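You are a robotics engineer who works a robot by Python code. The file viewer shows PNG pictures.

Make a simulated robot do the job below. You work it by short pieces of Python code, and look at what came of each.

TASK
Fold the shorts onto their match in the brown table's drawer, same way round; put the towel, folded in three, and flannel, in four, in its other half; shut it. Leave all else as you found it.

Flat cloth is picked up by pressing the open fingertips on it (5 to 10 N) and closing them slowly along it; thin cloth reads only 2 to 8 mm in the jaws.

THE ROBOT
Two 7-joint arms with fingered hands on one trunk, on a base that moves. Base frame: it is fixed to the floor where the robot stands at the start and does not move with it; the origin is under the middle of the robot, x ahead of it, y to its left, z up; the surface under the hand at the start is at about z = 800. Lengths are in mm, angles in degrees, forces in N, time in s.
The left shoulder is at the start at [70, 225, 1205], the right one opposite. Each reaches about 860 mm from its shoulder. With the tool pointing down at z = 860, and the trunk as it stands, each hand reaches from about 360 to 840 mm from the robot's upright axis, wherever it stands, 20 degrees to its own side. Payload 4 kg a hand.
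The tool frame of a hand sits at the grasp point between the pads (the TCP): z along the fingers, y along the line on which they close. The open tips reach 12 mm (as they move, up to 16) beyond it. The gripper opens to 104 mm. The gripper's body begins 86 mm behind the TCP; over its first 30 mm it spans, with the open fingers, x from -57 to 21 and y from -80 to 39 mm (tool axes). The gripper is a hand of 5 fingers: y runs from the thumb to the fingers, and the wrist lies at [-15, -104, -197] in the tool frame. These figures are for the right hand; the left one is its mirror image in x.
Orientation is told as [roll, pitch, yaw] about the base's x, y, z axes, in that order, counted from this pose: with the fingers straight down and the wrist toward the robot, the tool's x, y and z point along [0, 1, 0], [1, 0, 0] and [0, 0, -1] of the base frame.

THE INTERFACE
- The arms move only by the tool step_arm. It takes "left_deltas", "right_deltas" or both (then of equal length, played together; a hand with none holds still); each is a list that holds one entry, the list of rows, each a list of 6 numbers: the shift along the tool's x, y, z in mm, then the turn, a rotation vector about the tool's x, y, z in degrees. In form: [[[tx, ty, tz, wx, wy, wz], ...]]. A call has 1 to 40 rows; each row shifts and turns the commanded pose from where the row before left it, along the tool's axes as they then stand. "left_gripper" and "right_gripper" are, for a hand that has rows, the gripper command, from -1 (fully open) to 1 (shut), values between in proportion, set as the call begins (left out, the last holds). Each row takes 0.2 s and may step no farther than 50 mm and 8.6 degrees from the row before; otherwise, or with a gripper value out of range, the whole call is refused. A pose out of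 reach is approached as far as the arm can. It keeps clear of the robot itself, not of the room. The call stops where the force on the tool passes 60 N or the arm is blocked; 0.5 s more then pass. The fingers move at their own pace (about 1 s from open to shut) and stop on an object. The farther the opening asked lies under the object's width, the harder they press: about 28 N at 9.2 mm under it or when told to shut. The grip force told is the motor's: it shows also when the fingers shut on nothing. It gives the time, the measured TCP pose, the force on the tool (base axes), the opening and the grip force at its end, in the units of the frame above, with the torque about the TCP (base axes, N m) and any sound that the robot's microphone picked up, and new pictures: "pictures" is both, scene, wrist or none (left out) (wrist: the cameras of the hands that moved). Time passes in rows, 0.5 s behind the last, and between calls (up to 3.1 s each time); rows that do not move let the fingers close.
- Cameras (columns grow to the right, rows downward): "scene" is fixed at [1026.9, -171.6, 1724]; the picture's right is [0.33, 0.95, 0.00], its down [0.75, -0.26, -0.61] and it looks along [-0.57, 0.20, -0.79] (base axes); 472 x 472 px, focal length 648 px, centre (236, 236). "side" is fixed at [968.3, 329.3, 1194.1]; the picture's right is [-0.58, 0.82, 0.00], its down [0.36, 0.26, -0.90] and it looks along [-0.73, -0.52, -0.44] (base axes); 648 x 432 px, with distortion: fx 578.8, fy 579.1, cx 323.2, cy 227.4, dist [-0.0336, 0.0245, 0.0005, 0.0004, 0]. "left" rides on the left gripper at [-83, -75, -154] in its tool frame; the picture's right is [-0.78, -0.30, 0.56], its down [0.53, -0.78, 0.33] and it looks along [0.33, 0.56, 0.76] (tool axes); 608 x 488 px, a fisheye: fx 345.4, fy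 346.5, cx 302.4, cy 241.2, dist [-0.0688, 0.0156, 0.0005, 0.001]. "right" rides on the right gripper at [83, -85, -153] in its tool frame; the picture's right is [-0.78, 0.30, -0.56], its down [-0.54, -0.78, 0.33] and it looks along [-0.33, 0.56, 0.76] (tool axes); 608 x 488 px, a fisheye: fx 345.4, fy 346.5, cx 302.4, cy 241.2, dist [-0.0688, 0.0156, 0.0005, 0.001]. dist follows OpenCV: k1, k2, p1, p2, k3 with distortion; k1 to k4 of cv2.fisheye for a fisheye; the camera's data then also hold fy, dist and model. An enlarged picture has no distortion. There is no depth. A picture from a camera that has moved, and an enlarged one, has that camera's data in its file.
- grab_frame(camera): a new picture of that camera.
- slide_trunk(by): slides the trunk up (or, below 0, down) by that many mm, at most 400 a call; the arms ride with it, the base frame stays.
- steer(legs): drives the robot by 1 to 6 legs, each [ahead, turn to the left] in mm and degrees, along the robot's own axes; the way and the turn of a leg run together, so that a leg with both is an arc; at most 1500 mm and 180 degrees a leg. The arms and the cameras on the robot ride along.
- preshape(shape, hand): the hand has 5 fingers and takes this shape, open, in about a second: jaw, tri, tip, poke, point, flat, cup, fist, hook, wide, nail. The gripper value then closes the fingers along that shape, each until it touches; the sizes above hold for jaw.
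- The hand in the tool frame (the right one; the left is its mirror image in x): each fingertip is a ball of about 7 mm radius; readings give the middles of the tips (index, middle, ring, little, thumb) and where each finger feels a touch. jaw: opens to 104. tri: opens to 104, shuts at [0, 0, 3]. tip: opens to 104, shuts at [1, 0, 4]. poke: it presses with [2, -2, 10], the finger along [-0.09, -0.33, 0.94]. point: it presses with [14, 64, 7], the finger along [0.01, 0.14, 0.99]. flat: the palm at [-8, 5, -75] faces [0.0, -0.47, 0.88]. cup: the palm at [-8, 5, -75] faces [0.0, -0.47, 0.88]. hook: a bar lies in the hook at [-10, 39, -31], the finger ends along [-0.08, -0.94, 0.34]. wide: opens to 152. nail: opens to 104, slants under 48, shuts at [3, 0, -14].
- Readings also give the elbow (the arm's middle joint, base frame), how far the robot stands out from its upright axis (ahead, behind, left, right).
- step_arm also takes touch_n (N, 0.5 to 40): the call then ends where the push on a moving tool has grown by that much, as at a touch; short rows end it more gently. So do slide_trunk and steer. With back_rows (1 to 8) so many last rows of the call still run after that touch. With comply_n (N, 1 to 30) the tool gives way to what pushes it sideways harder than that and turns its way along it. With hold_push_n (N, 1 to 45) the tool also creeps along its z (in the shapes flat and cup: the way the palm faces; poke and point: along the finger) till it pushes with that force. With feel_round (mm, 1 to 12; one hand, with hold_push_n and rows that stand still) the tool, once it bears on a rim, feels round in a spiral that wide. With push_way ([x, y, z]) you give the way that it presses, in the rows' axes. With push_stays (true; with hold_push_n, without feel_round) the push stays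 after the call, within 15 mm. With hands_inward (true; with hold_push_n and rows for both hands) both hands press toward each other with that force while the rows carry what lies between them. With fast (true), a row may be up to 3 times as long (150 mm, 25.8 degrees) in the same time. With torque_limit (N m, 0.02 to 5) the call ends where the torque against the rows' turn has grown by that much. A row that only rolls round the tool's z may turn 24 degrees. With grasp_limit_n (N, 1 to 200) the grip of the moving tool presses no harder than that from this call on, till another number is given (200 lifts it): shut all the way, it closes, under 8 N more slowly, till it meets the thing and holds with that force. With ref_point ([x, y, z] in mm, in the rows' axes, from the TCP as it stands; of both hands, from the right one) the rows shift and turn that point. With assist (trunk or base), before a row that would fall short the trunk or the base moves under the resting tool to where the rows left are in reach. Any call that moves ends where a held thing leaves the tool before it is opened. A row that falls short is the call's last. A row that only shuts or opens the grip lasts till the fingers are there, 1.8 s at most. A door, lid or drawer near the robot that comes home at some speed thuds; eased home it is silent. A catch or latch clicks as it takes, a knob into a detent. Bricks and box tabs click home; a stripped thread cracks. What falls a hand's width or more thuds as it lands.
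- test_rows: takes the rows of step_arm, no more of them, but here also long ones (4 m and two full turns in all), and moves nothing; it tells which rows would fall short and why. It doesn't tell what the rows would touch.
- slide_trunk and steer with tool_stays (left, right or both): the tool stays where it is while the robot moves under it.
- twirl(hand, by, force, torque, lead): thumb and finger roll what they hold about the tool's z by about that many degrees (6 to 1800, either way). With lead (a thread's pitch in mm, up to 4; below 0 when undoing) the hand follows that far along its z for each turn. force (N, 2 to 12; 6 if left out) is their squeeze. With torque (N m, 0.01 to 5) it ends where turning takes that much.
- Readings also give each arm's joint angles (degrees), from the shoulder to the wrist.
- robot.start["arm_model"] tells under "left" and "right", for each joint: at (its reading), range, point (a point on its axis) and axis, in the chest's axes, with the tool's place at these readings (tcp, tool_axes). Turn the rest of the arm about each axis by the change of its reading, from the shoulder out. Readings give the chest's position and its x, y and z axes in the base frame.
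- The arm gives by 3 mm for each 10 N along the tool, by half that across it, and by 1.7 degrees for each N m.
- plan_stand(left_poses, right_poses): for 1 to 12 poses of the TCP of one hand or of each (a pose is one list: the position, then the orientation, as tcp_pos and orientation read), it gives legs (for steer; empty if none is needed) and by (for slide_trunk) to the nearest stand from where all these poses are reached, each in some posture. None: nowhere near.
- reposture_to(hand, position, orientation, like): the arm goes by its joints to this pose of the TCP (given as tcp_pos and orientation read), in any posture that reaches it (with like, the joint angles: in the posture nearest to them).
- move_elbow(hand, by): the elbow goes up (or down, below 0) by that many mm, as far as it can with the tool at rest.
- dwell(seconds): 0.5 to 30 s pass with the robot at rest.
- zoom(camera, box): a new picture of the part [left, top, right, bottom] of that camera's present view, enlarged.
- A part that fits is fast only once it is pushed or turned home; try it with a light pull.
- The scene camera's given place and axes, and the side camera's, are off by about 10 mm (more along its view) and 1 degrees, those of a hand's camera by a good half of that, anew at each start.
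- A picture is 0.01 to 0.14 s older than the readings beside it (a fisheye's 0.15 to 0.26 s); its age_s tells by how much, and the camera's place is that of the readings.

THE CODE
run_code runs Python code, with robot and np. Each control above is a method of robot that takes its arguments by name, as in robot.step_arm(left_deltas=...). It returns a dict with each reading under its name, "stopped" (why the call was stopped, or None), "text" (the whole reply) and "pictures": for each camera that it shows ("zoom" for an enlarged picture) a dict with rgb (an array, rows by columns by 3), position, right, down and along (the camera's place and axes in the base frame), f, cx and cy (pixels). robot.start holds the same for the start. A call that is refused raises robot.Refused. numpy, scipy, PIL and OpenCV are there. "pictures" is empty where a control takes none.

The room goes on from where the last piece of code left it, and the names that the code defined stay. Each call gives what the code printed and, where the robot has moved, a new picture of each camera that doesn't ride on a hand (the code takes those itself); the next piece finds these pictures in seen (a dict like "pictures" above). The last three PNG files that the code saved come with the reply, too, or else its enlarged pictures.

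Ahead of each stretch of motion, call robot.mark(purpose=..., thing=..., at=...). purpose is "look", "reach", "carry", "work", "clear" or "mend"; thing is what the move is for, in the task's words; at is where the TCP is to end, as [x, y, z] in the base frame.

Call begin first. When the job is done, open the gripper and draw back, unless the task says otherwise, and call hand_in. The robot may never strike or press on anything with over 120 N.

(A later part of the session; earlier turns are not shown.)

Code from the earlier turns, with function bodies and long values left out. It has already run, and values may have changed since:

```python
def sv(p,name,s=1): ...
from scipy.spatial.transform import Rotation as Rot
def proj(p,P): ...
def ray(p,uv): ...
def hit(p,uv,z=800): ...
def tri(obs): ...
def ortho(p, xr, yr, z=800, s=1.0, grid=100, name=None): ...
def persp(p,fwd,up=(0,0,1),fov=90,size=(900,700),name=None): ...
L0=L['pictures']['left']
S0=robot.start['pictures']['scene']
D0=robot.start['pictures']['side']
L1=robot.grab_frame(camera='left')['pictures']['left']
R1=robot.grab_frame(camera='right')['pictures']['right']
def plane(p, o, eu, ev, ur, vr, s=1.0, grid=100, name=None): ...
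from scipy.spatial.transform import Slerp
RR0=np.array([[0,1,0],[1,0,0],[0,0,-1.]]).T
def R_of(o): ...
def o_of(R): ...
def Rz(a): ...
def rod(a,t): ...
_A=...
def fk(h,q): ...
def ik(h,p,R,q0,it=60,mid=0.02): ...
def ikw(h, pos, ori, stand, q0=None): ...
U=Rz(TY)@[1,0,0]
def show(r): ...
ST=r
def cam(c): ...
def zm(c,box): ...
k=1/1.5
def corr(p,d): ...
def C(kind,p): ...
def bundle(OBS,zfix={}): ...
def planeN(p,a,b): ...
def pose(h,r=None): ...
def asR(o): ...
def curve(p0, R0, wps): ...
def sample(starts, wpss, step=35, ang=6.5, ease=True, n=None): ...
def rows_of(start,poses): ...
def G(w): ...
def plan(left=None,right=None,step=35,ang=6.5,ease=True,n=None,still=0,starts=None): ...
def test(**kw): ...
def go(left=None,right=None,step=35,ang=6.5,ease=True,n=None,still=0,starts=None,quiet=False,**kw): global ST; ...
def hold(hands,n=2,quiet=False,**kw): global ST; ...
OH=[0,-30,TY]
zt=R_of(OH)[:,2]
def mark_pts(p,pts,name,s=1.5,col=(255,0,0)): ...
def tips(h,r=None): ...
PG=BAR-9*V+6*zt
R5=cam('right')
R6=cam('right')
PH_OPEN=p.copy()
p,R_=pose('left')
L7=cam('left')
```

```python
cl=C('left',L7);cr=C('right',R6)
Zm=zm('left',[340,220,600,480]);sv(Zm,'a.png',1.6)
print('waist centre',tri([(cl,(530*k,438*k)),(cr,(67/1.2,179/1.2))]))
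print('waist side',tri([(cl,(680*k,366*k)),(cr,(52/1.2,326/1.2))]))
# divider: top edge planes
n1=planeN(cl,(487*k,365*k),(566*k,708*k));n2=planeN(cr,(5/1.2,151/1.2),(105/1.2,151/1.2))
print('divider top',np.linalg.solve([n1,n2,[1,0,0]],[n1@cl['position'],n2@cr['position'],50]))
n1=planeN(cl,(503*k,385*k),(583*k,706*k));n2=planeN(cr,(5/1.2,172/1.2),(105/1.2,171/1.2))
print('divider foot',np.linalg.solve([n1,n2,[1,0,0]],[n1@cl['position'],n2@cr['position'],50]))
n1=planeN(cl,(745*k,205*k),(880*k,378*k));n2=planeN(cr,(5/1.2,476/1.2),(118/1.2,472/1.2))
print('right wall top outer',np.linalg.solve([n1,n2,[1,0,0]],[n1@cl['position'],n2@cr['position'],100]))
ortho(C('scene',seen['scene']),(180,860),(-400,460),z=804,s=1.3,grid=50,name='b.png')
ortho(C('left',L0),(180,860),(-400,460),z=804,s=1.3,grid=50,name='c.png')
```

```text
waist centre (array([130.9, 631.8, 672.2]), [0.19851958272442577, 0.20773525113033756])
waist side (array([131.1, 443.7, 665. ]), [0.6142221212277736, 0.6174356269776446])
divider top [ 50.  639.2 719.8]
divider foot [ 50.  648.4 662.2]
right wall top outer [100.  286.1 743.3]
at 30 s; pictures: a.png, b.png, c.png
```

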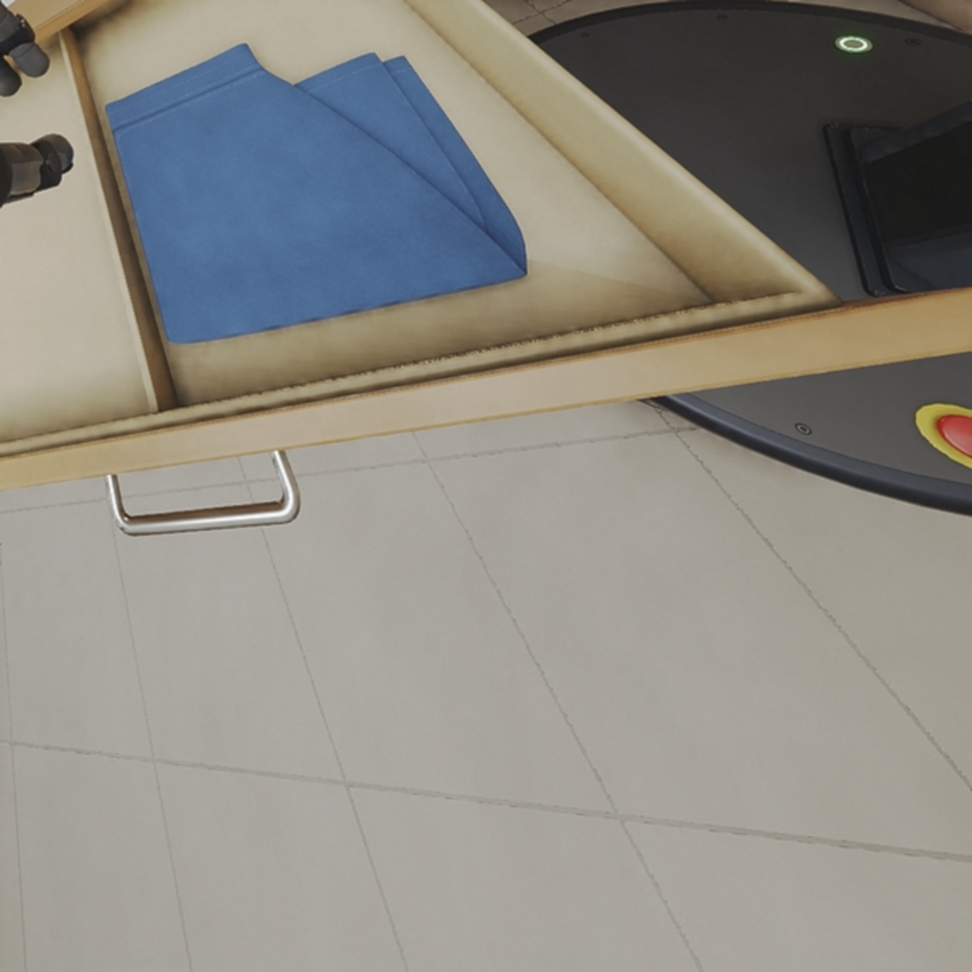

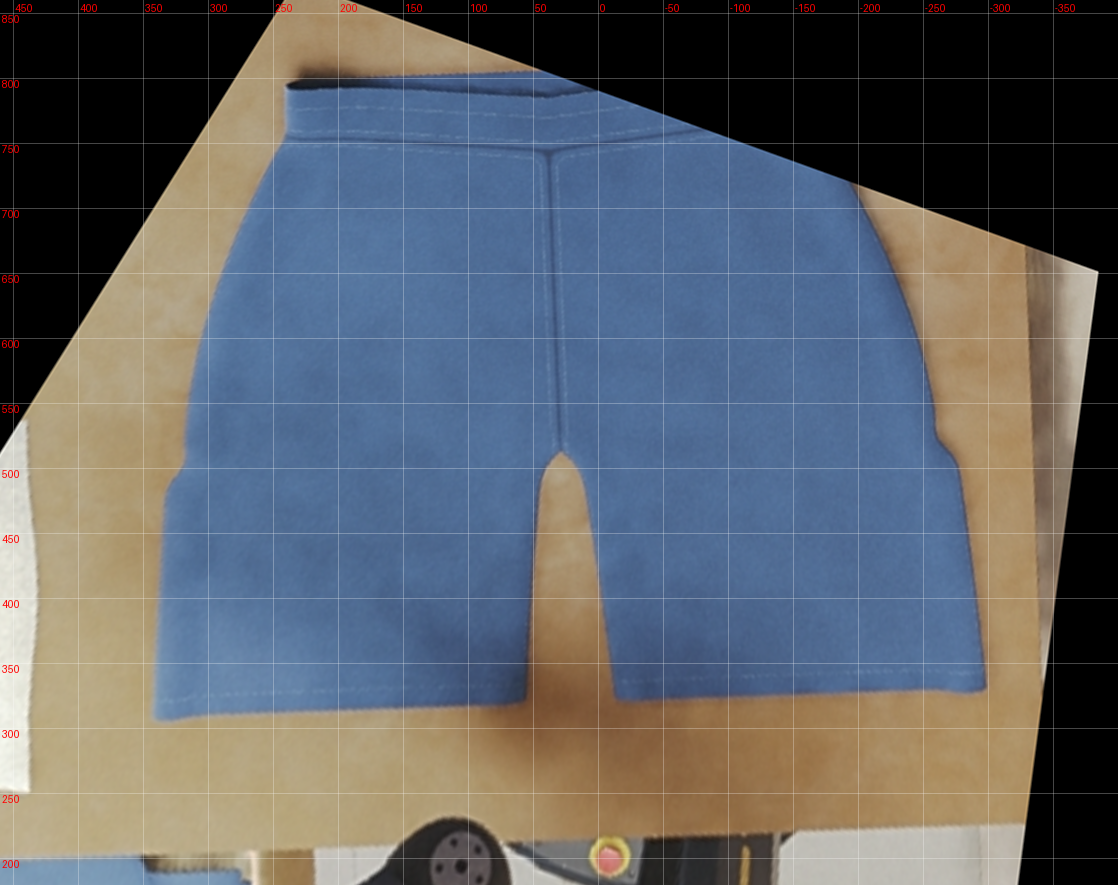

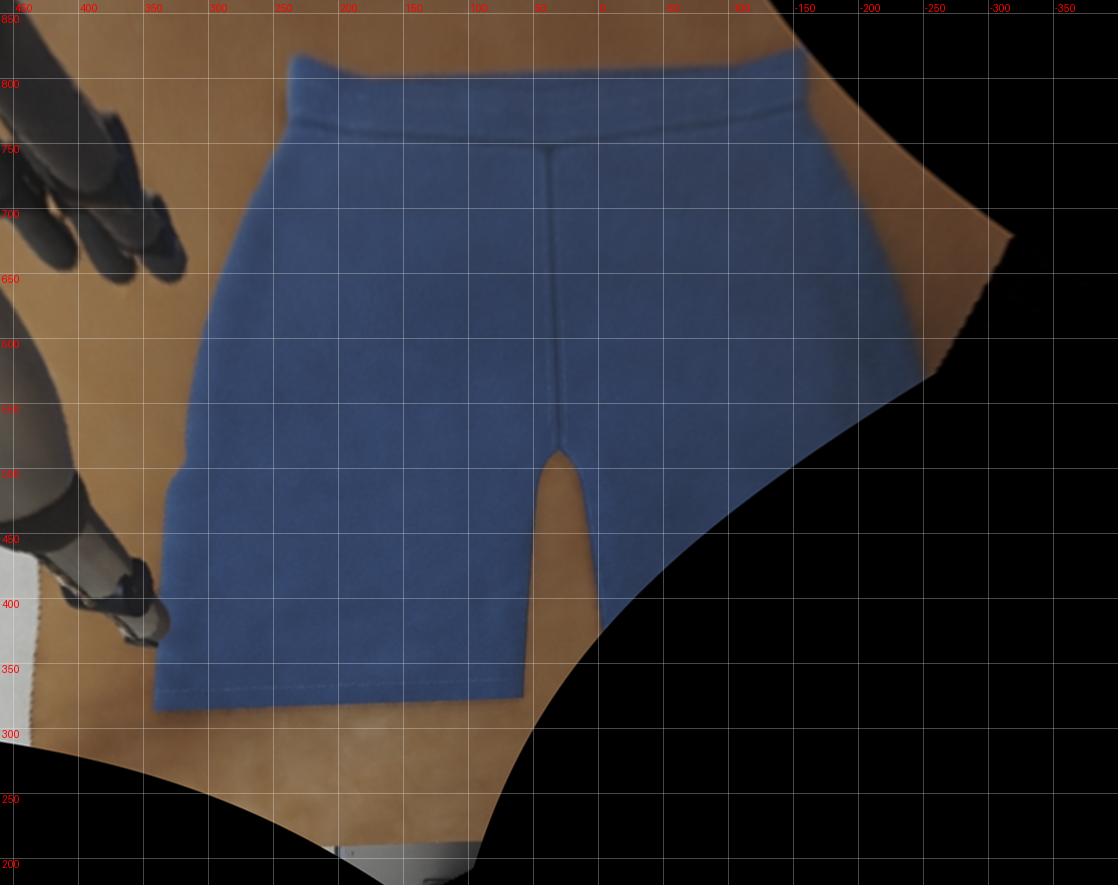

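```python
cs=C('scene',S0);cd=C('side',D0)
print(tri([(cs,(82,62)),(cd,(414,56))]),tri([(cs,(203,40)),(cd,(553,69))]))
# wall: floor line in right camera
c1=C('right',R1)
for uv in [(303*k,510*k),(265*k,620*k),(232*k,720*k)]: print('wall',hit(c1,uv,0))
c1=C('left',L1)
for uv in [(868*k,305*k),(905*k,345*k),(765*k,192*k)]: print('wall',hit(c1,uv,0))
SU=Rz(2.2)@[1,0,0];SV=Rz(2.2)@[0,1,0];E0=np.array([513,29,0.])
def SP(u,v,z): return E0+u*SU+v*SV+[0,0,z]
def Rax(ax,a): return Rot.from_rotvec(np.radians(a)*np.asarray(ax,float)).as_matrix()
def HR(yaw,fwd=0,flip=0,hd=2.2):
    # hand yaw; fwd: fingers lean to +u; flip: fingers lean to +v
    return Rz(hd)@Rax([1,0,0],flip)@Rax([0,1,0],-fwd)@Rz(yaw)@RR0
def segd(a,b,c,d):
    s=np.linspace(0,1,9)[:,None];P=a+s*(b-a);e=d-c
    t=np.clip((P-c)@e/(e@e),0,1)[:,None];return np.linalg.norm(P-(c+t*e),axis=1).min()
def caps(h,pts,pos,R):
    sx=-1 if h=='left' else 1
    return [(pts[1],pts[3],55),(pts[3],pts[5],48),(pts[5],pos+R@[-15*sx,0,-90],45),(pos+R@[-15*sx,0,-90],pos+R@[-10*sx,10,-10],35),(pts[5]+R@[0,15,40],pos+R@[83*sx,-82,-153],20)]
def clear(cl_,cr_): return min(segd(a,b,c,d)-r-s for a,b,r in cl_ for c,d,s in cr_)
def evalseq(stand,seq,ql=None,qr=None,verbose=True):
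    worst=[]
    for (pl,Rl),(pr,Rr) in seq:
        ql,el,erl,ptl=ikw('left',pl,Rl,stand,ql);qr,er,err,ptr=ikw('right',pr,Rr,stand,qr)
        a=caps('left',ptl,pl,Rl);b=caps('right',ptr,pr,Rr)
        wall=min(min(x[1],y[1])-r for x,y,r in b)
        if verbose: print('  L',ql.round(0),round(el),round(erl),ptl[3].round(0),'| R',qr.round(0),round(er),round(err),ptr[3].round(0),'| gap',round(clear(a,b)),'ymin',round(wall))
def foldseq(fwdL=25,fwdR=0,yawL=(-90,-75),yawR=(90,65),flipR=-22):
    seq=[]
    for s in [0,.15,.5,.85,1]:
        a=np.pi*s
        pl=SP(262,180*np.cos(a),812+130*np.sin(a));pr=SP(-160,295*np.cos(a),812+200*np.sin(a))
        seq.append(((pl,HR(yawL[0]+(yawL[1]-yawL[0])*s,fwdL)),(pr,HR(yawR[0]+(yawR[1]-yawR[0])*s,fwdR,flipR*s*s))))
    return seq
for st in [(60,80,0,1150),(40,80,-10,1150),(60,70,-10,1205),(20,80,-10,1120)]:
    print(st);evalseq(st,foldseq(30))
```

```text
(array([ 107.3, -112.5, 1027.8]), [1.4595913867848378, 1.4596453262715778]) (array([ 112.5,  103.3, 1029.2]), [6.6078429879506455, 6.607934288110431])
wall [ 248.  -358.3    0. ]
wall [ -27.9 -377.8    0. ]
wall [-292.9 -391.9    0. ]
wall [ 248.  -364.9    0. ]
wall [ 112.6 -385.2    0. ]
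wall [ 668.8 -353.     0. ]
(60, 80, 0, 1150)
  L [ 52.  22. -42.  61.  73. -58. -84.] 0 0 [384. 419. 972.] | R [ 35. -10. -71.  98.  38. -79.  -8.] 0 0 [318. -69. 889.] | gap 26 ymin -200
  L [ 57.  23. -44.  67.  71. -61. -73.] 0 0 [395. 423. 992.] | R [ 54.  -6. -73. 110.  51. -82.  12.] 0 0 [398. -93. 965.] | gap 18 ymin -200
  L [ 68.   7. -53.  62.  60. -58. -50.] 0 0 [ 439.  330. 1036.] | R [ 72.  39. -54. 143.  89. -87.  20.] 0 0 [ 389. -338. 1080.] | gap 188 ymin -393
  L [ 78. -22. -87.  17.  89. -30. -52.] 2 0 [ 422.  163. 1087.] | R [ 43. 102. -55. 140.  94. -55. -34.] 0 0 [ 104. -472. 1195.] | gap 223 ymin -527
  L [ 71. -22. -90.  19.  83. -21. -45.] 19 3 [ 412.  163. 1053.] | R [ 33.  97. -64. 136.  69. -45. -24.] 0 0 [ 126. -475. 1173.] | gap 219 ymin -530
(40, 80, -10, 1150)
  L [ 45.  33. -33.  67.  72. -59. -82.] 0 0 [386. 422. 963.] | R [ 39. -18. -75.  88.  45. -75. -15.] 0 0 [284. -71. 912.] | gap 22 ymin -209
  L [ 50.  34. -34.  73.  70. -62. -71.] 0 0 [398. 425. 982.] | R [ 58. -13. -77. 100.  58. -77.   4.] 0 0 [ 354. -107.  988.] | gap 12 ymin -209
  L [ 62.  19. -44.  70.  56. -62. -48.] 0 0 [ 447.  330. 1016.] | R [ 76.  28. -61. 131.  88. -84.  10.] 0 0 [ 332. -344. 1087.] | gap 190 ymin -399
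  L [ 67.  -6. -54.  38.  48. -42. -41.] 0 0 [ 441.  189. 1035.] | R [ 55.  76. -58. 131.  89. -72. -31.] 0 0 [  99. -480. 1103.] | gap 223 ymin -535
  L [ 69. -16. -54.  14.  58. -28. -53.] 0 0 [ 421.  134. 1047.] | R [ 45.  76. -65. 127.  71. -62. -30.] 0 0 [  91. -477. 1086.] | gap 219 ymin -532
(60, 70, -10, 1205)
  L [ 39.  35. -34.  67.  75. -53. -86.] 0 0 [ 385.  423. 1001.] | R [ 30. -18. -77.  83.  38. -71. -19.] 0 0 [268. -75. 941.] | gap 47 ymin -219
  L [ 43.  36. -35.  75.  71. -56. -74.] 0 0 [ 394.  428. 1016.] | R [ 46. -14. -79.  98.  47. -77.   0.] 0 0 [ 334. -107.  989.] | gap 28 ymin -219
  L [ 55.  21. -44.  75.  54. -58. -48.] 0 0 [ 446.  337. 1036.] | R [ 65.  27. -63. 136.  77. -85.  11.] 0 0 [ 340. -344. 1086.] | gap 187 ymin -399
  L [ 60.  -3. -54.  44.  43. -39. -39.] 0 0 [ 448.  195. 1050.] | R [ 45.  76. -60. 133.  79. -64. -30.] 0 0 [ 107. -489. 1145.] | gap 223 ymin -544
  L [ 61. -12. -56.  22.  52. -25. -48.] 0 0 [ 433.  144. 1061.] | R [ 36.  74. -66. 126.  61. -56. -27.] 0 0 [ 105. -483. 1121.] | gap 219 ymin -538
(20, 80, -10, 1120)
  L [ 50.  32. -33.  63.  73. -62. -83.] 0 0 [384. 411. 951.] | R [ 47. -18. -75.  86.  51. -75. -12.] 0 0 [294. -74. 912.] | gap 5 ymin -209
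  L [ 55.  33. -35.  68.  71. -65. -73.] 0 0 [396. 413. 971.] | R [ 67. -13. -76.  97.  65. -74.   5.] 0 0 [ 354. -111.  998.] | gap 2 ymin -209
  L [ 68.  17. -44.  64.  59. -63. -51.] 0 0 [ 439.  318. 1012.] | R [ 82.  28. -61. 126.  94. -83.   7.] 0 0 [ 318. -344. 1089.] | gap 185 ymin -399
  L [ 73.  -9. -52.  28.  54. -41. -48.] 0 0 [ 425.  170. 1039.] | R [ 64.  73. -61. 127.  93. -76. -31.] 0 0 [ 101. -478. 1079.] | gap 223 ymin -533
  L [ 74. -19. -52.   5.  65. -28. -62.] 6 1 [ 401.  118. 1048.] | R [ 54.  74. -68. 126.  76. -66. -30.] 0 0 [  87. -477. 1063.] | gap 219 ymin -532
at 30 s; pictures: none, as the robot has not moved
```

```python
def track(h,poses,stand,q0,mid=0.0):
    Cc=np.array([stand[0],stand[1],stand[3]]);Rb=Rz(stand[2]);A=_A[h];q=np.array(q0,float);lo=A['rg'][:,0]+1;hi=A['rg'][:,1]-0.5;out=[]
    for P,Q in poses:
        p=Rb.T@(P-Cc);R=Rb.T@Q
        for it in range(8):
            Pq,Rq,pts,axs=fk(h,q)
            e=np.r_[p-Pq,200*Rot.from_matrix(R@Rq.T).as_rotvec()]
            if np.linalg.norm(e)<0.3:break
            J=np.vstack([np.cross(axs,Pq-pts).T,200*axs.T])*np.pi/180;free=np.ones(7,bool)
            for _ in range(3):
                Jf=J*free;dq=Jf.T@np.linalg.solve(Jf@Jf.T+0.05*np.eye(6),e)
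                bad=((q+dq<lo)&(q<=lo+1e-6))|((q+dq>hi)&(q>=hi-1e-6))
                if not (bad&free).any():break
                free&=~bad
            m=np.abs(dq).max()
            if m>10:dq*=10/m
            q=np.clip(q+dq,lo,hi)
        Pq,Rq,pts,axs=fk(h,q)
        out.append((q.copy(),np.linalg.norm(p-Pq),pts@Rb.T+Cc))
    return out
st=(-80.6,49,56.5,1205)
s0=(np.array([-55.8,524,1009.8]),R_of([0,0,56.6]))
q=[23.6,38.9,-8.9,143.8,38.7,-114.8,39.6]
for wp in ([(PG-130*zt+[0,0,5],[0,-26,10]),(PG-45*zt,OH)],[(PG,OH),(PH_OPEN,OH)],[(PH_OPEN-45*zt,OH),([-275,600,860],[0,-25,3]),([-74,527,1015],[-1.7,-10,5.8])]):
    ps=sample({'left':s0},{'left':wp},step=15,ang=3)['left'];o=track('left',ps,st,q);q=o[-1][0];s0=ps[-1];print(q,o[-1][2][3])
print('actual: [22.5 20.9 -21.2 63.3 94.5 -45.4 -81.1] (-247,406,925) / [-5.9 41.3 10 53.2 117.7 -78.4 -114.5] (-416,349,959) / [-42.6 87 41 130.8 101.5 -45.2 -17.4] (-501,421,1192)')
def foldseq2(fwdR=(30,15),yawR=(90,80),yawL=(-90,-90),flipL=-20,flipR=0,sh=0,uF=245,uN=-160):
    seq=[]
    for s,hF,hN in [(0,0,0),(.1,50,70),(.35,120,170),(.6,115,150),(.8,75,85),(1,8,8)]:
        pr=SP(uF,185*(1-2*s)+sh*s,812+hF);pl=SP(uN,295*(1-2*s)+sh*s,812+hN)
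        seq.append(((pl,HR(yawL[0]+(yawL[1]-yawL[0])*s,0,flipL*s)),(pr,HR(yawR[0]+(yawR[1]-yawR[0])*s,fwdR[0]+(fwdR[1]-fwdR[0])*s,flipR*s))))
    return seq
for st in [(40,40,10,1150),(20,40,15,1180),(0,20,20,1150)]:
    print(st);evalseq(st,foldseq2())
```

```text
[ 22.3  20.5 -20.5  63.1  94.1 -45.9 -81.7] [-246.   404.6  924. ]
[  -5.7   42.8    6.6   52.8  121.   -76.8 -114.3] [-420.5  352.6  963.9]
[-51.   87.1  48.8 130.8 101.9 -44.4 -18. ] [-501.4  419.3 1193.7]
actual: [22.5 20.9 -21.2 63.3 94.5 -45.4 -81.1] (-247,406,925) / [-5.9 41.3 10 53.2 117.7 -78.4 -114.5] (-416,349,959) / [-42.6 87 41 130.8 101.5 -45.2 -17.4] (-501,421,1192)
(40, 40, 10, 1150)
  L [  9.  56. -20. 121.  89. -82. -60.] 0 0 [ 72. 546. 963.] | R [ 60.  -4. -46.  40.  54. -48. -68.] 0 0 [428. -80. 999.] | gap 244 ymin -225
  L [ 26.  56. -30. 129.  93. -80. -44.] 0 0 [122. 555. 984.] | R [ 62.   4. -49.  53.  57. -55. -60.] 0 0 [ 442. -126. 1006.] | gap 233 ymin -225
  L [ 55.  35. -49. 133.  90. -79. -11.] 0 0 [ 272.  489. 1002.] | R [ 65.  17. -46.  65.  66. -66. -56.] 0 0 [ 453. -201. 1027.] | gap 212 ymin -256
  L [ 60.  14. -66. 123.  71. -69.   1.] 0 0 [340. 385. 995.] | R [ 63.  28. -44.  68.  74. -69. -60.] 0 0 [ 441. -261. 1027.] | gap 114 ymin -316
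  L [ 55.  -1. -78. 107.  58. -56.   0.] 0 0 [343. 297. 965.] | R [ 59.  34. -42.  64.  80. -69. -67.] 0 0 [ 423. -297. 1018.] | gap 53 ymin -352
  L [ 47. -17. -86.  79.  54. -41.  -9.] 0 0 [315. 198. 942.] | R [ 55.  36. -40.  53.  86. -68. -80.] 0 0 [ 409. -311. 1005.] | gap 26 ymin -366
(20, 40, 15, 1180)
  L [ 21.  47. -33. 111.  85. -83. -64.] 0 0 [ 63. 528. 970.] | R [ 59.  -1. -42.  36.  55. -45. -73.] 0 0 [ 421.  -68. 1021.] | gap 244 ymin -214
  L [ 34.  47. -41. 120.  89. -81. -48.] 0 0 [106. 538. 995.] | R [ 59.   8. -44.  51.  56. -53. -64.] 0 0 [ 433. -116. 1022.] | gap 233 ymin -214
  L [ 55.  29. -54. 125.  87. -78. -19.] 0 0 [ 231.  482. 1019.] | R [ 60.  22. -41.  65.  64. -65. -59.] 0 0 [ 443. -193. 1039.] | gap 205 ymin -248
  L [ 58.  10. -69. 115.  72. -66.  -9.] 0 0 [ 291.  383. 1010.] | R [ 58.  32. -38.  66.  73. -68. -63.] 0 0 [ 431. -251. 1040.] | gap 109 ymin -306
  L [ 52.  -5. -80.  97.  62. -54. -11.] 0 0 [295. 294. 984.] | R [ 54.  37. -36.  62.  80. -68. -71.] 0 0 [ 415. -283. 1034.] | gap 53 ymin -338
  L [ 48. -22. -90.  69.  65. -35. -21.] 3 1 [279. 195. 979.] | R [ 51.  38. -33.  48.  85. -67. -85.] 0 0 [ 407. -291. 1026.] | gap 34 ymin -346
(0, 20, 20, 1150)
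  L [ 34.  43. -39. 104.  88. -88. -65.] 0 0 [ 60. 509. 951.] | R [ 60.   3. -37.  38.  52. -48. -71.] 0 0 [ 421.  -71. 1000.] | gap 244 ymin -223
  L [ 47.  43. -48. 112.  95. -84. -51.] 0 0 [ 98. 521. 986.] | R [ 60.  11. -38.  51.  54. -57. -63.] 0 0 [ 434. -115. 1002.] | gap 233 ymin -223
  L [ 64.  26. -57. 116.  95. -78. -25.] 0 0 [ 206.  470. 1025.] | R [ 62.  24. -36.  64.  62. -69. -58.] 0 0 [ 446. -188. 1020.] | gap 202 ymin -243
  L [ 66.   7. -70. 109.  83. -65. -14.] 0 0 [ 266.  380. 1020.] | R [ 59.  34. -34.  66.  71. -71. -61.] 0 0 [ 436. -249. 1021.] | gap 107 ymin -304
  L [ 60.  -8. -80.  94.  73. -53. -15.] 0 0 [276. 290. 991.] | R [ 55.  41. -32.  62.  78. -70. -68.] 0 0 [ 420. -287. 1015.] | gap 46 ymin -342
  L [ 58. -22. -97.  71.  79. -30. -21.] 19 2 [275. 208. 992.] | R [ 50.  43. -29.  51.  84. -69. -81.] 0 0 [ 408. -301. 1004.] | gap 20 ymin -356
at 30 s; pictures: none, as the robot has not moved
```

```python
import time
def wall_y(x): return -372+0.044*x
def col_clear(stand):
    cs_=np.array([[-85,90],[-170,90],[-255,90],[-85,-90],[-255,-90]])@Rz(stand[2])[:2,:2].T+np.array(stand[:2])
    return min(248-cs_[:,1].max(),205-cs_[:,0].max())
def dense(seq,h,n=3):
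    i=0 if h=='left' else 1;out=[seq[0][i]]
    for a,b in zip(seq[:-1],seq[1:]):
        sl=Slerp([0,1],Rot.from_matrix([a[i][1],b[i][1]]))
        for t in np.linspace(0,1,n+1)[1:]: out.append((a[i][0]*(1-t)+b[i][0]*t,sl(t).as_matrix()))
    return out
def score(stand,seq,ql,qr,verbose=False,n=1):
    pl=dense(seq,'left',n);pr=dense(seq,'right',n)
    ql=ikw('left',*pl[0],stand,ql)[0] if n==1 else ql;qr=ikw('right',*pr[0],stand,qr)[0] if n==1 else qr
    ol=track('left',pl,stand,ql);orr=track('right',pr,stand,qr)
    gap=1e9;wall=1e9;jm=1e9;err=0
    for (a,b,(q1,e1,p1),(q2,e2,p2)) in zip(pl,pr,ol,orr):
        ca=caps('left',p1,*a);cb=caps('right',p2,*b);g=clear(ca,cb)
        w=min(p2[3][1]-70-wall_y(p2[3][0]),p2[5][1]-55-wall_y(p2[5][0]))
        j=min(min((q-_A[h]['rg'][:,0]).min(),(_A[h]['rg'][:,1]-q).min(),q[3]-15) for h,q in (('left',q1),('right',q2)))
        gap=min(gap,g);wall=min(wall,w);jm=min(jm,j);err=max(err,e1,e2)
        if verbose: print('  L',q1.round(0),round(e1),p1[3].round(0),'| R',q2.round(0),round(e2),p2[3].round(0),'| gap',round(g),'wall',round(w))
    return gap,wall,jm,err
rng=np.random.default_rng(0)
def objective(x,sh):
    st=tuple(x[:4]);seq=foldseq2(fwdR=(x[4],x[5]),yawR=(x[6],x[7]),yawL=(-90,x[8]),flipL=x[9],flipR=x[10],sh=sh)
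    g,w,j,e=score(st,seq,[20,45,-30,115,85,-80,-60],[55,0,-45,45,55,-50,-65])
    return min(g,w,j*5,col_clear(st)+10)-3*e,(g,w,j,e)
lo=np.array([-40,-60,-10,1100,0,0,75,60,-110,-25,-10]);hi=np.array([110,190,35,1260,22,25,100,100,-65,5,10])
t0=time.time()
for sh in (0,80):
    x=np.array([50,50,10,1180,20,10,90,75,-80,-20,0.]);best=objective(x,sh);t1=time.time()
    while time.time()-t1<22:
        y=np.clip(x+rng.normal(size=11)*(hi-lo)*0.08*(rng.random(11)<0.5),lo,hi);s=objective(y,sh)
        if s[0]>best[0]:x,best=y,s
    print(sh,x,best)
```

```text
0 [  52.9   53.3    8.3 1183.9   22.     4.6   89.8   84.3  -80.4  -25.     0.2] (np.float64(30.10969604554866), (np.float64(48.93125149158382), np.float64(30.923154788666125), np.float64(6.084126007100153), np.float64(0.10364466331736794)))
80 [  37.4   66.4   11.7 1206.5   22.     7.6   85.9   86.5  -87.6  -25.    -2.5] (np.float64(63.44046130448238), (np.float64(75.82317223551314), np.float64(75.08705703279554), np.float64(12.800821423736817), np.float64(0.1878819380672359)))
at 30 s; pictures: none, as the robot has not moved
```

```python
def foldseq3(fwdR=(10,5),yawR=(90,85),yawL=(-90,-85),flipL=-10,flipR=0,sh=15):
    seq=[]
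    for s,hF,hN in [(0,0,0),(.1,45,70),(.35,105,165),(.6,105,160),(.8,70,90),(1,8,8)]:
        pr=SP(258,168+(-150+sh-168)*s,812+hF);pl=SP(-168,284+(-265+sh-284)*s,812+hN)
        seq.append(((pl,HR(yawL[0]+(yawL[1]-yawL[0])*s,0,flipL*s)),(pr,HR(yawR[0]+(yawR[1]-yawR[0])*s,fwdR[0]+(fwdR[1]-fwdR[0])*s,flipR*s))))
    return seq
def objective(x):
    st=tuple(x[:4]);seq=foldseq3(fwdR=(x[4],x[5]),yawR=(x[6],x[7]),yawL=(-90,x[8]),flipL=x[9],flipR=x[10])
    g,w,j,e=score(st,seq,[20,45,-30,115,85,-80,-60],[55,0,-45,45,55,-50,-65])
    return min(g,w,j*5,col_clear(st)+10)-3*e,np.array([g,w,j,e])
for fm,fl in ((10,-15),(15,-20)):
    lo=np.array([-40,-60,-10,1100,0,0,80,70,-105,fl,-5]);hi=np.array([130,190,35,1205,fm,20,100,100,-75,5,10])
    x=np.array([90,60,12,1180,fm,5,90,85,-85,fl,0.]);best=objective(x);t1=time.time()
    while time.time()-t1<22:
        y=np.clip(x+rng.normal(size=11)*(hi-lo)*0.08*(rng.random(11)<0.5),lo,hi);s=objective(y)
        if s[0]>best[0]:x,best=y,s
    print(fm,x,best)
    score(tuple(x[:4]),foldseq3(fwdR=(x[4],x[5]),yawR=(x[6],x[7]),yawL=(-90,x[8]),flipL=x[9],flipR=x[10]),[20,45,-30,115,85,-80,-60],[55,0,-45,45,55,-50,-65],True)
```

```text
10 [  69.9   61.1   12.8 1202.     8.5    5.4   84.    85.2  -88.3  -15.    -1. ] (np.float64(26.509093484027133), array([49.6, 41.5,  5.4,  0.2]))
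  L [  9.  56. -34. 123.  81. -71. -60.] 0 [  76.  566. 1012.] | R [ 64.  -4. -41.  20.  68. -56. -72.] 0 [ 475.  -41. 1074.] | gap 291 wall 240
  L [ 18.  50. -35. 132.  81. -79. -44.] 0 [115. 555. 998.] | R [ 62.   5. -42.  40.  66. -64. -61.] 0 [ 481.  -92. 1058.] | gap 279 wall 189
  L [ 37.  25. -46. 137.  74. -90. -13.] 0 [252. 461. 967.] | R [ 61.  16. -40.  54.  69. -75. -57.] 0 [ 487. -158. 1062.] | gap 186 wall 122
  L [ 39.   5. -60. 127.  56. -86.  -5.] 0 [297. 353. 952.] | R [ 59.  24. -37.  58.  73. -79. -62.] 0 [ 479. -205. 1059.] | gap 89 wall 76
  L [ 33.  -5. -72. 109.  43. -72. -10.] 0 [276. 287. 930.] | R [ 56.  29. -35.  54.  76. -79. -70.] 0 [ 468. -232. 1050.] | gap 50 wall 50
  L [ 27. -18. -79.  82.  39. -53. -18.] 0 [254. 212. 929.] | R [ 54.  30. -33.  43.  79. -77. -84.] 0 [ 460. -240. 1042.] | gap 58 wall 41
15 [  64.5   31.4   15.3 1180.7   13.3    5.4   90.8   99.9  -93.   -19.6    2.2] (np.float64(44.173041280056026), array([56.7, 46.3,  9. ,  0.2]))
  L [ 15.  57. -34. 120.  87. -75. -63.] 0 [  64.  544. 1000.] | R [ 65.  -3. -43.  24.  67. -57. -74.] 0 [ 478.  -60. 1056.] | gap 294 wall 221
  L [ 23.  52. -34. 129.  88. -81. -47.] 0 [102. 536. 991.] | R [ 64.   5. -43.  40.  67. -65. -67.] 0 [ 488. -104. 1049.] | gap 285 wall 177
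  L [ 42.  28. -43. 135.  84. -88. -18.] 0 [235. 462. 969.] | R [ 65.  16. -40.  52.  72. -77. -65.] 0 [ 498. -165. 1057.] | gap 200 wall 115
  L [ 43.   9. -58. 127.  67. -83. -10.] 0 [289. 360. 949.] | R [ 63.  23. -37.  53.  77. -83. -72.] 0 [ 494. -209. 1055.] | gap 102 wall 71
  L [ 36.  -2. -70. 112.  53. -70. -16.] 0 [271. 292. 918.] | R [ 61.  27. -35.  48.  80. -85. -82.] 0 [ 487. -233. 1049.] | gap 57 wall 48
  L [ 29. -13. -78.  87.  49. -53. -27.] 0 [250. 217. 907.] | R [ 60.  28. -35.  32.  82. -85. -98.] 0 [ 487. -234. 1048.] | gap 73 wall 46
at 30 s; pictures: none, as the robot has not moved
```

```python
def cur_stand(r=None):
    r=r or ST;c=r['chest position'];return (c[0],c[1],r['robot x, y, heading'][2],c[2])
def moved(h,stand):
    s=cur_stand();p,R=pose(h);Rr=Rz(stand[2]-s[2])
    return Rr@(p-[s[0],s[1],s[3]])+[stand[0],stand[1],stand[3]],Rr@R
def simulate(stand,phases,every=3,q=None,starts=None):
    st=starts or {h:moved(h,stand) for h in ('left','right')};q=q or {h:ST[h+'_joint angles'] for h in st};st=dict(st);q=dict(q)
    for name,ph in phases:
        ps=sample({h:st[h] for h in ph},ph,step=20,ang=4,ease=False);n=len(list(ps.values())[0])
        for h in st:
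            if h not in ps: ps[h]=[st[h]]*n
        o={h:track(h,ps[h],stand,q[h]) for h in st}
        gap=min(clear(caps('left',o['left'][i][2],*ps['left'][i]),caps('right',o['right'][i][2],*ps['right'][i])) for i in range(0,n,2))
        wall=min(min(a[2][3][1]-70-wall_y(a[2][3][0]),a[2][5][1]-55-wall_y(a[2][5][0])) for a in o['right'])
        print(name,'gap',round(gap),'wall',round(wall))
        for h in st:
            Q=np.array([a[0] for a in o[h]]);jm=np.minimum(Q-_A[h]['rg'][:,0],_A[h]['rg'][:,1]-Q).min(0)
            print('   ',h,'err',round(max(a[1] for a in o[h])),'q',Q[-1].round(0),'margin',jm.round(0),'elbow',o[h][-1][2][3].round(0),'min ez',round(min(a[2][3][2] for a in o[h])))
            q[h]=Q[-1];st[h]=ps[h][-1]
    return q,st
RN0=HR(-90);RF0=HR(90,14)
def fold1(sh=15):
    s=foldseq3(fwdR=(14,6),yawR=(90,90),yawL=(-90,-90),flipL=-15,sh=sh)
    return {'left':[a for a,b in s[1:]],'right':[b for a,b in s[1:]]}
stand=(72,62,13,1205)
ph=[('approach',{'left':[(SP(-168,284,880),RN0),(SP(-168,284,812),RN0)],'right':[(SP(258,168,880),RF0),(SP(258,168,812),RF0)]}),('fold',fold1())]
q_,s_=simulate(stand,ph)
```

```text
approach gap 230 wall 143
    left err 17 q [ -65.  139.   15.  126.  164.   -9. -110.] margin [  1.   8. 106.   7.   0.  69.  62.] elbow [ 274.  556. 1295.] min ez 1192
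    right err 0 q [ 58.  -4. -25.  30.  50. -60. -77.] margin [ 93.  19. 121.  19. 114.   3.  95.] elbow [ 463.  -44. 1045.] min ez 922
fold gap 20 wall 71
    left err 367 q [-65. 146.  53. 139. 164.  -1. -76.] margin [  1.   0.  92.   5.   0. 106.  63.] elbow [ 307.  520. 1314.] min ez 1296
    right err 0 q [ 52.  24. -14.  40.  63. -85. -92.] margin [113.  20. 122.  32. 101.  26.  80.] elbow [ 464. -211. 1033.] min ez 1028
at 30 s; pictures: none, as the robot has not moved
```

```python
robot.mark(purpose='reach',thing='shorts',at=[334,306,812])
ST=robot.steer(legs=[[0,-59],[151,15.4]]);show(ST)
print(ST['stands out'])
stand=cur_stand()
qL=ikw('left',SP(-168,284,890),RN0,stand,[12,55,-34,122,83,-72,-62])[0];print(qL)
q_,s_=simulate(stand,ph,q={'left':qL,'right':ST['right_joint angles']},starts={'left':(SP(-168,284,890),RN0),'right':pose('right')})
```

```text
stopped: None t 34.5 base [76.1, 67.1, 12.5] chest [76.4, 61.4, 1205.0]
left [414.3, 400.7, 1015.9] [-1.7, -9.9, -38.2] F [-1.0, 0.1, 0.6] w 26.5 ff 0.1 q [-42.5, 87.2, 40.8, 130.7, 101.6, -44.9, -17.5] el [34.0, 621.0, 1192.0]
right [581.5, 2.5, 974.6] [0.0, 0.1, 12.4] F [2.1, 0.0, 0.8] w 103.7 ff 0.0 q [24.6, 8.5, -13.9, 129.2, 5.6, -115.2, 18.0] el [354.0, -152.0, 916.0]
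[560.0, 270.0, 620.0, 330.0]
[ 16.9  63.1 -32.9 131.7  90.1 -72.9 -51.3]
approach gap 232 wall 140
    left err 0 q [ 11.  59. -38. 124.  82. -67. -60.] margin [ 77.  82. 109.  12.  74.  42. 112.] elbow [  83.  577. 1031.] min ez 1031
    right err 0 q [ 57.  -5. -26.  32.  50. -61. -76.] margin [ 93.  18. 120.  19. 114.   3.  96.] elbow [ 464.  -47. 1042.] min ez 922
fold gap 20 wall 68
    left err 0 q [ 29. -17. -81.  82.  40. -52. -18.] margin [ 78.   6.  66.   5.  82.  28. 116.] elbow [268. 217. 934.] min ez 933
    right err 0 q [ 51.  24. -15.  41.  63. -85. -91.] margin [114.  20. 121.  34. 101.  26.  81.] elbow [ 464. -214. 1029.] min ez 1026
at 35 s; pictures: scene, side
```

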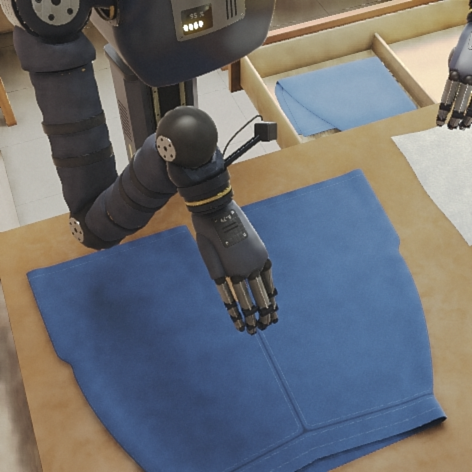

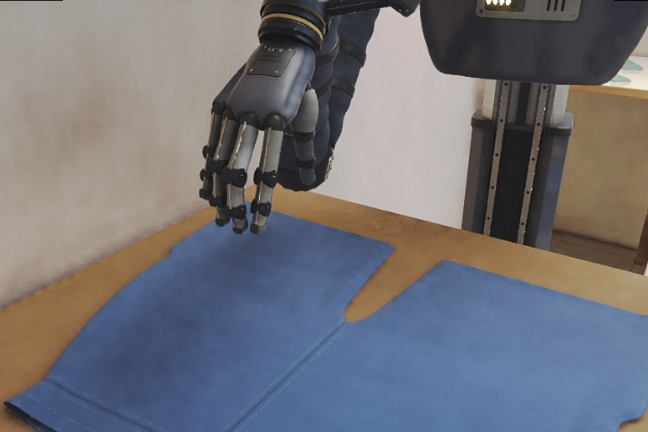

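```python
robot.mark(purpose='reach',thing='shorts, hem and waistband corners',at=SP(-168,284,812).round().tolist())
ST=robot.reposture_to(hand='left',position=SP(-168,284,900).tolist(),orientation=o_of(RN0).tolist(),like=[float(x) for x in qL]);show(ST)
go(left=[(SP(-168,284,880),RN0),(SP(-168,284,835),RN0)],right=[(SP(240,150,890),HR(84,14)),(SP(258,168,840),RF0)],left_gripper=G(40),right_gripper=G(40))
print(tips('left'),tips('right'))
La=cam('left');Ra=cam('right')
mark_pts(C('left',La),[np.r_[t[:2],803] for t in tips('left')],'a.png');mark_pts(C('right',Ra),[np.r_[t[:2],803] for t in tips('right')],'b.png')
```

```text
stopped: None t 37.3 base [76.0, 67.1, 12.5] chest [77.2, 61.8, 1204.9]
left [334.3, 306.4, 900.0] [-0.1, 0.2, -87.5] F [-1.6, 4.3, 0.5] w 26.5 ff 0.0 q [18.2, 63.4, -32.5, 132.7, 91.0, -73.8, -49.6] el [97.0, 594.0, 1061.0]
right [582.2, 2.9, 974.2] [0.0, 0.2, 12.4] F [2.4, -0.5, 2.3] w 103.7 ff 0.0 q [24.6, 8.5, -13.9, 129.2, 5.6, -115.2, 18.0] el [354.0, -152.0, 916.0]
stopped: None t 40.8 base [76.0, 67.1, 12.5] chest [77.3, 61.6, 1205.2]
left [333.5, 306.1, 834.7] [0.0, -0.2, -88.0] F [-2.5, 1.7, 1.1] w 38.2 ff 0.1 q [12.0, 60.8, -36.8, 126.6, 84.6, -68.3, -57.5] el [86.0, 583.0, 1041.0]
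right [763.8, 206.6, 840.6] [-13.9, -0.2, 92.2] F [-0.2, 2.6, 1.7] w 41.3 ff 0.3 q [58.7, 0.4, -38.4, 39.1, 59.5, -61.5, -68.4] el [475.0, -70.0, 1047.0]
  > left joints allow a turn about the tool's z of: [210.0, -60.0]
  > right joints allow a turn about the tool's z of: [100.0, -10.0]
[[329.2 280.  832. ]
 [346.  278.9 831.4]
 [360.7 280.  834.8]
 [376.5 277.9 847.5]
 [332.8 334.1 831.3]] [[757.5 234.1 835.4]
 [774.8 233.7 840.2]
 [789.  235.6 846.5]
 [800.5 237.5 862.9]
 [765.5 178.7 838.1]]
at 41 s; pictures: scene, side, a.png, b.png
```

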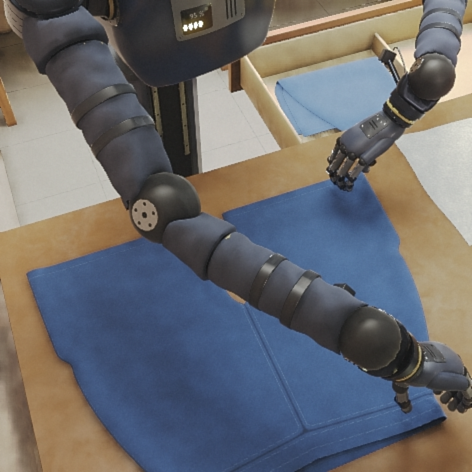

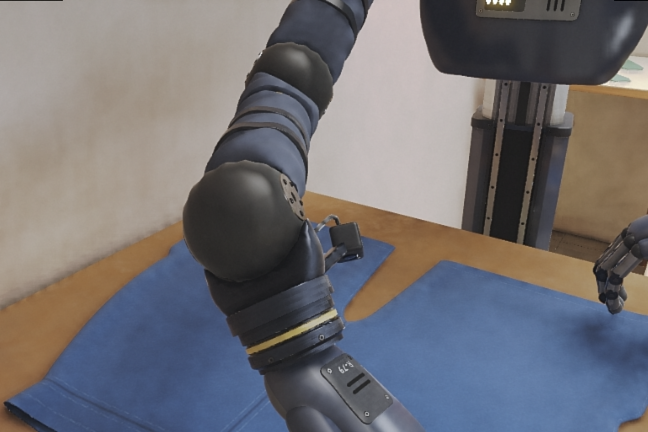

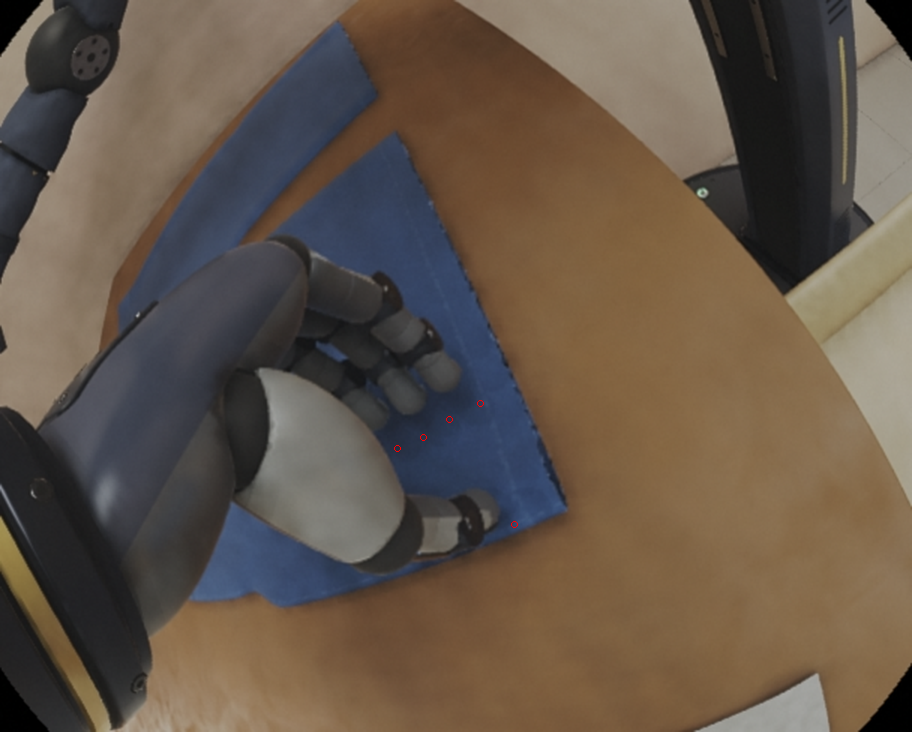

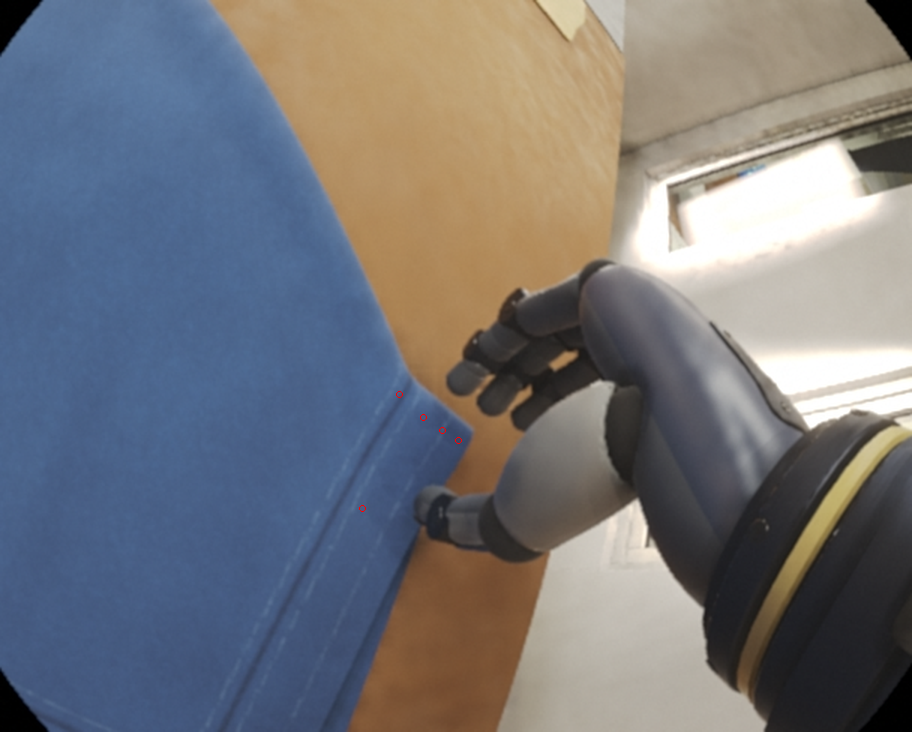

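```python
RF0=HR(90,14,3)
f=fold1()
test(left=[(SP(-168,284,813),RN0)]+f['left'],right=[(SP(262,168,814),RF0)]+f['right'],step=45,ang=8)
q_,s_=simulate(cur_stand(),[('fold',{'left':[(SP(-168,284,813),RN0)]+f['left'],'right':[(SP(262,168,814),RF0)]+f['right']})],starts={h:pose(h) for h in ('left','right')})
```

```text
19 rows: left hand would fall short: row 19 (row 19: the arm would meet the robot's body; short by 7.0 mm and 0.0 degrees; the last pose is in reach with the trunk moved by -300.0 mm; with assist the robot looks for a place from which the rows are in reach)
left fingertips at the last pose, as now bent (base frame): [[349.0, -255.0, 824.0], [366.0, -254.0, 824.0], [382.0, -252.0, 828.0], [397.0, -251.0, 841.0], [353.0, -201.0, 810.0]]
right fingertips at the last pose, as now bent (base frame): [[770.0, -69.0, 816.0], [787.0, -69.0, 819.0], [802.0, -67.0, 823.0], [816.0, -64.0, 837.0], [778.0, -124.0, 819.0]]
fold gap 41 wall 49
    left err 0 q [ 29. -17. -81.  82.  40. -52. -18.] margin [ 77.   6.  66.   4.  81.  28. 113.] elbow [269. 217. 934.] min ez 933
    right err 0 q [ 53.  28. -27.  42.  75. -81. -90.] margin [111.  22. 109.  30.  89.  32.  82.] elbow [ 466. -232. 1039.] min ez 1039
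at 41 s; pictures: scene, side
```

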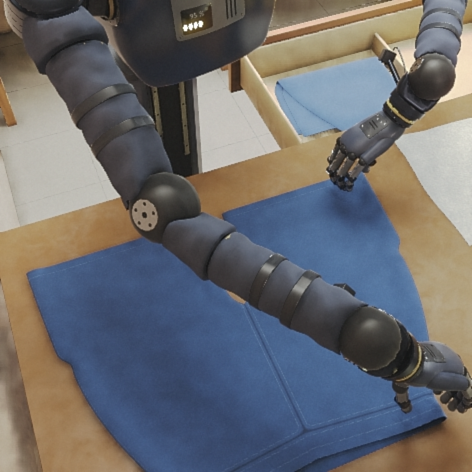

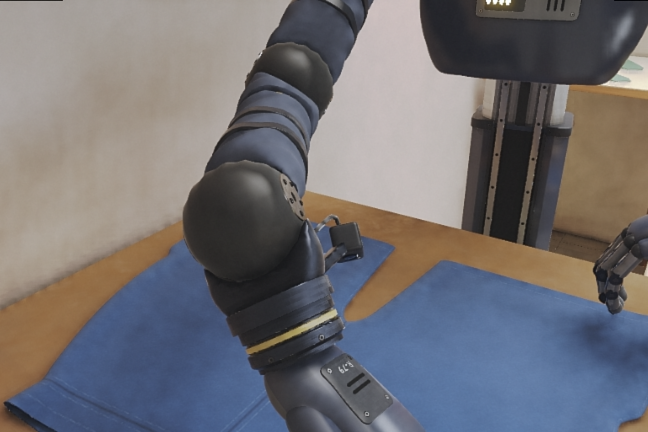

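```python
def fold1(sh=15,yl=-90,fl=-15,fw=0,vN=-265):
    Lw=[];Rw=[]
    for s,hF,hN in [(.1,45,70),(.35,105,165),(.6,105,160),(.8,70,90),(1,8,8)]:
        Rw.append((SP(262,168+(-150+sh-168)*s,812+hF),HR(90,14-8*s,3*(1-s))))
        Lw.append((SP(-168,284+(vN+sh-284)*s,812+hN),HR(-90+(yl+90)*s,fw*s,fl*s)))
    return {'left':Lw,'right':Rw}
for kw in [dict(yl=-100,fl=-15),dict(yl=-90,fl=-15,fw=-15),dict(yl=-90,fl=-5,fw=-15),dict(yl=-90,fl=-15,fw=-15,vN=-310),dict(yl=-90,fl=-25)]:
    f=fold1(**kw);print(kw)
    a=plan(left=[(SP(-168,284,813),RN0)]+f['left'],right=[(SP(262,168,814),RF0)]+f['right'],step=45,ang=8)
    print(robot.test_rows(**a)['text'].split('\n')[0][:200])
    q_,s_=simulate(cur_stand(),[('fold',{'left':[(SP(-168,284,813),RN0)]+f['left'],'right':[(SP(262,168,814),RF0)]+f['right']})],starts={h:pose(h) for h in ('left','right')})
```

```text
{'yl': -100, 'fl': -15}
left hand would fall short: row 18, 19 (row 18: the arm would meet the robot's body; short by 10.0 mm and 0.0 degrees; the last pose is in reach with the trunk moved by -250.0 mm; with assist the robo
fold gap 40 wall 52
    left err 0 q [ 31. -18. -80.  79.  50. -54. -32.] margin [ 77.   5.  67.   5.  81.  28. 113.] elbow [280. 213. 943.] min ez 940
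    right err 0 q [ 54.  27. -28.  39.  75. -81. -91.] margin [111.  22. 110.  30.  89.  32.  81.] elbow [ 470. -228. 1044.] min ez 1041
{'yl': -90, 'fl': -15, 'fw': -15}
left hand would fall short: row 18, 19 (row 18: the arm would meet the robot's body; short by 8.0 mm and 0.0 degrees; the last pose is in reach with the trunk moved by -250.0 mm; with assist the robot
fold gap 40 wall 52
    left err 0 q [ 30. -20. -75.  72.  60. -56. -27.] margin [ 77.   3.  72.   7.  81.  28. 113.] elbow [280. 203. 946.] min ez 941
    right err 0 q [ 54.  27. -28.  39.  75. -81. -91.] margin [111.  22. 110.  30.  89.  32.  81.] elbow [ 470. -228. 1044.] min ez 1041
{'yl': -90, 'fl': -5, 'fw': -15}
left hand would fall short: row 17, 18, 19 (row 17: the arm would meet the robot's body; short by 8.0 mm and 0.0 degrees; no clear posture reaches the last pose from here; it does with the tool turned
fold gap 26 wall 52
    left err 4 q [ 47. -22. -90.  70.  69. -51. -12.] margin [ 77.   1.  57.   7.  81.  24. 113.] elbow [ 340.  204. 1001.] min ez 961
    right err 0 q [ 54.  27. -28.  39.  75. -81. -91.] margin [111.  22. 110.  30.  89.  32.  81.] elbow [ 470. -228. 1044.] min ez 1041
{'yl': -90, 'fl': -15, 'fw': -15, 'vN': -310}
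left hand would fall short: row 18, 19, 20 (row 18: the arm would meet the robot's body; short by 35.0 mm and 1.0 degrees; no clear posture reaches the last pose from here; with assist the robot looks
fold gap 18 wall 52
    left err 26 q [ 46. -22. -94.  66.  77. -37. -19.] margin [ 77.   1.  53.   7.  81.  27. 113.] elbow [337. 204. 998.] min ez 951
    right err 0 q [ 54.  27. -28.  39.  75. -81. -91.] margin [111.  22. 110.  30.  89.  32.  81.] elbow [ 470. -228. 1044.] min ez 1041
{'yl': -90, 'fl': -25}
every row is in reach
fold gap 52 wall 52
    left err 0 q [ 24. -13. -78.  84.  46. -43. -28.] margin [ 77.  10.  69.   4.  81.  32. 113.] elbow [244. 236. 916.] min ez 914
    right err 0 q [ 54.  27. -28.  39.  75. -81. -91.] margin [111.  22. 110.  30.  89.  32.  81.] elbow [ 470. -228. 1044.] min ez 1041
at 41 s; pictures: scene, side
```

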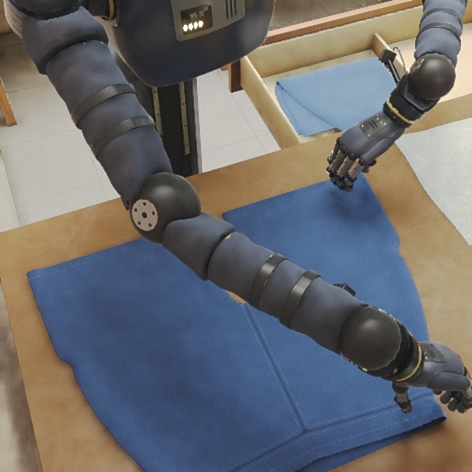

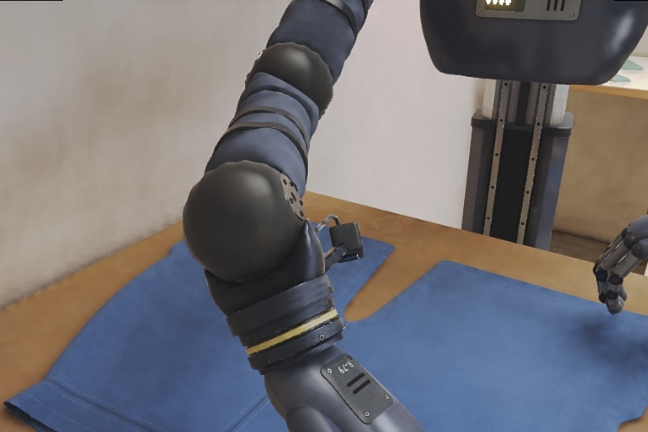

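```python
go(left=[(SP(-168,284,816),RN0)],right=[(SP(262,168,818),RF0)],step=12,quiet=True)
hold(['left','right'],5,hold_push_n=7)
print(tips('left'),tips('right'))
sv(zm('left',[200,180,420,400]),'a.png',1.3);sv(zm('right',[180,180,400,400]),'b.png',1.3)
```

```text
stopped: None t 43.7 base [76.0, 67.1, 12.6] chest [76.0, 61.5, 1205.2]
left [334.8, 305.7, 813.1] [0.2, -0.4, -88.0] F [-1.3, 0.0, 7.6] w 39.4 ff 0.1 q [10.8, 59.2, -38.2, 123.6, 83.0, -66.8, -60.1] el [85.0, 578.0, 1032.0]
right [770.4, 207.3, 814.6] [-14.2, -2.7, 92.1] F [-0.3, 2.1, 6.9] w 39.8 ff 0.2 q [59.2, -1.9, -35.6, 29.7, 62.9, -56.7, -77.2] el [474.0, -58.0, 1050.0]
  > left_mean force: [-1.78, 0.55, 5.45]
  > right_mean force: [-0.2, 2.25, 4.39]
  > left joints allow a turn about the tool's z of: [210.0, -170.0]
  > right joints allow a turn about the tool's z of: [90.0, 0.0]
[[329.1 279.4 808.8]
 [347.3 278.5 809.9]
 [362.  279.6 813.4]
 [377.8 277.6 826.2]
 [334.1 333.7 809.6]] [[764.1 235.  810.6]
 [781.5 234.4 815.4]
 [795.6 235.9 821.8]
 [807.1 237.1 838.3]
 [772.4 179.7 811.3]]
at 44 s; pictures: scene, side, a.png, b.png
```

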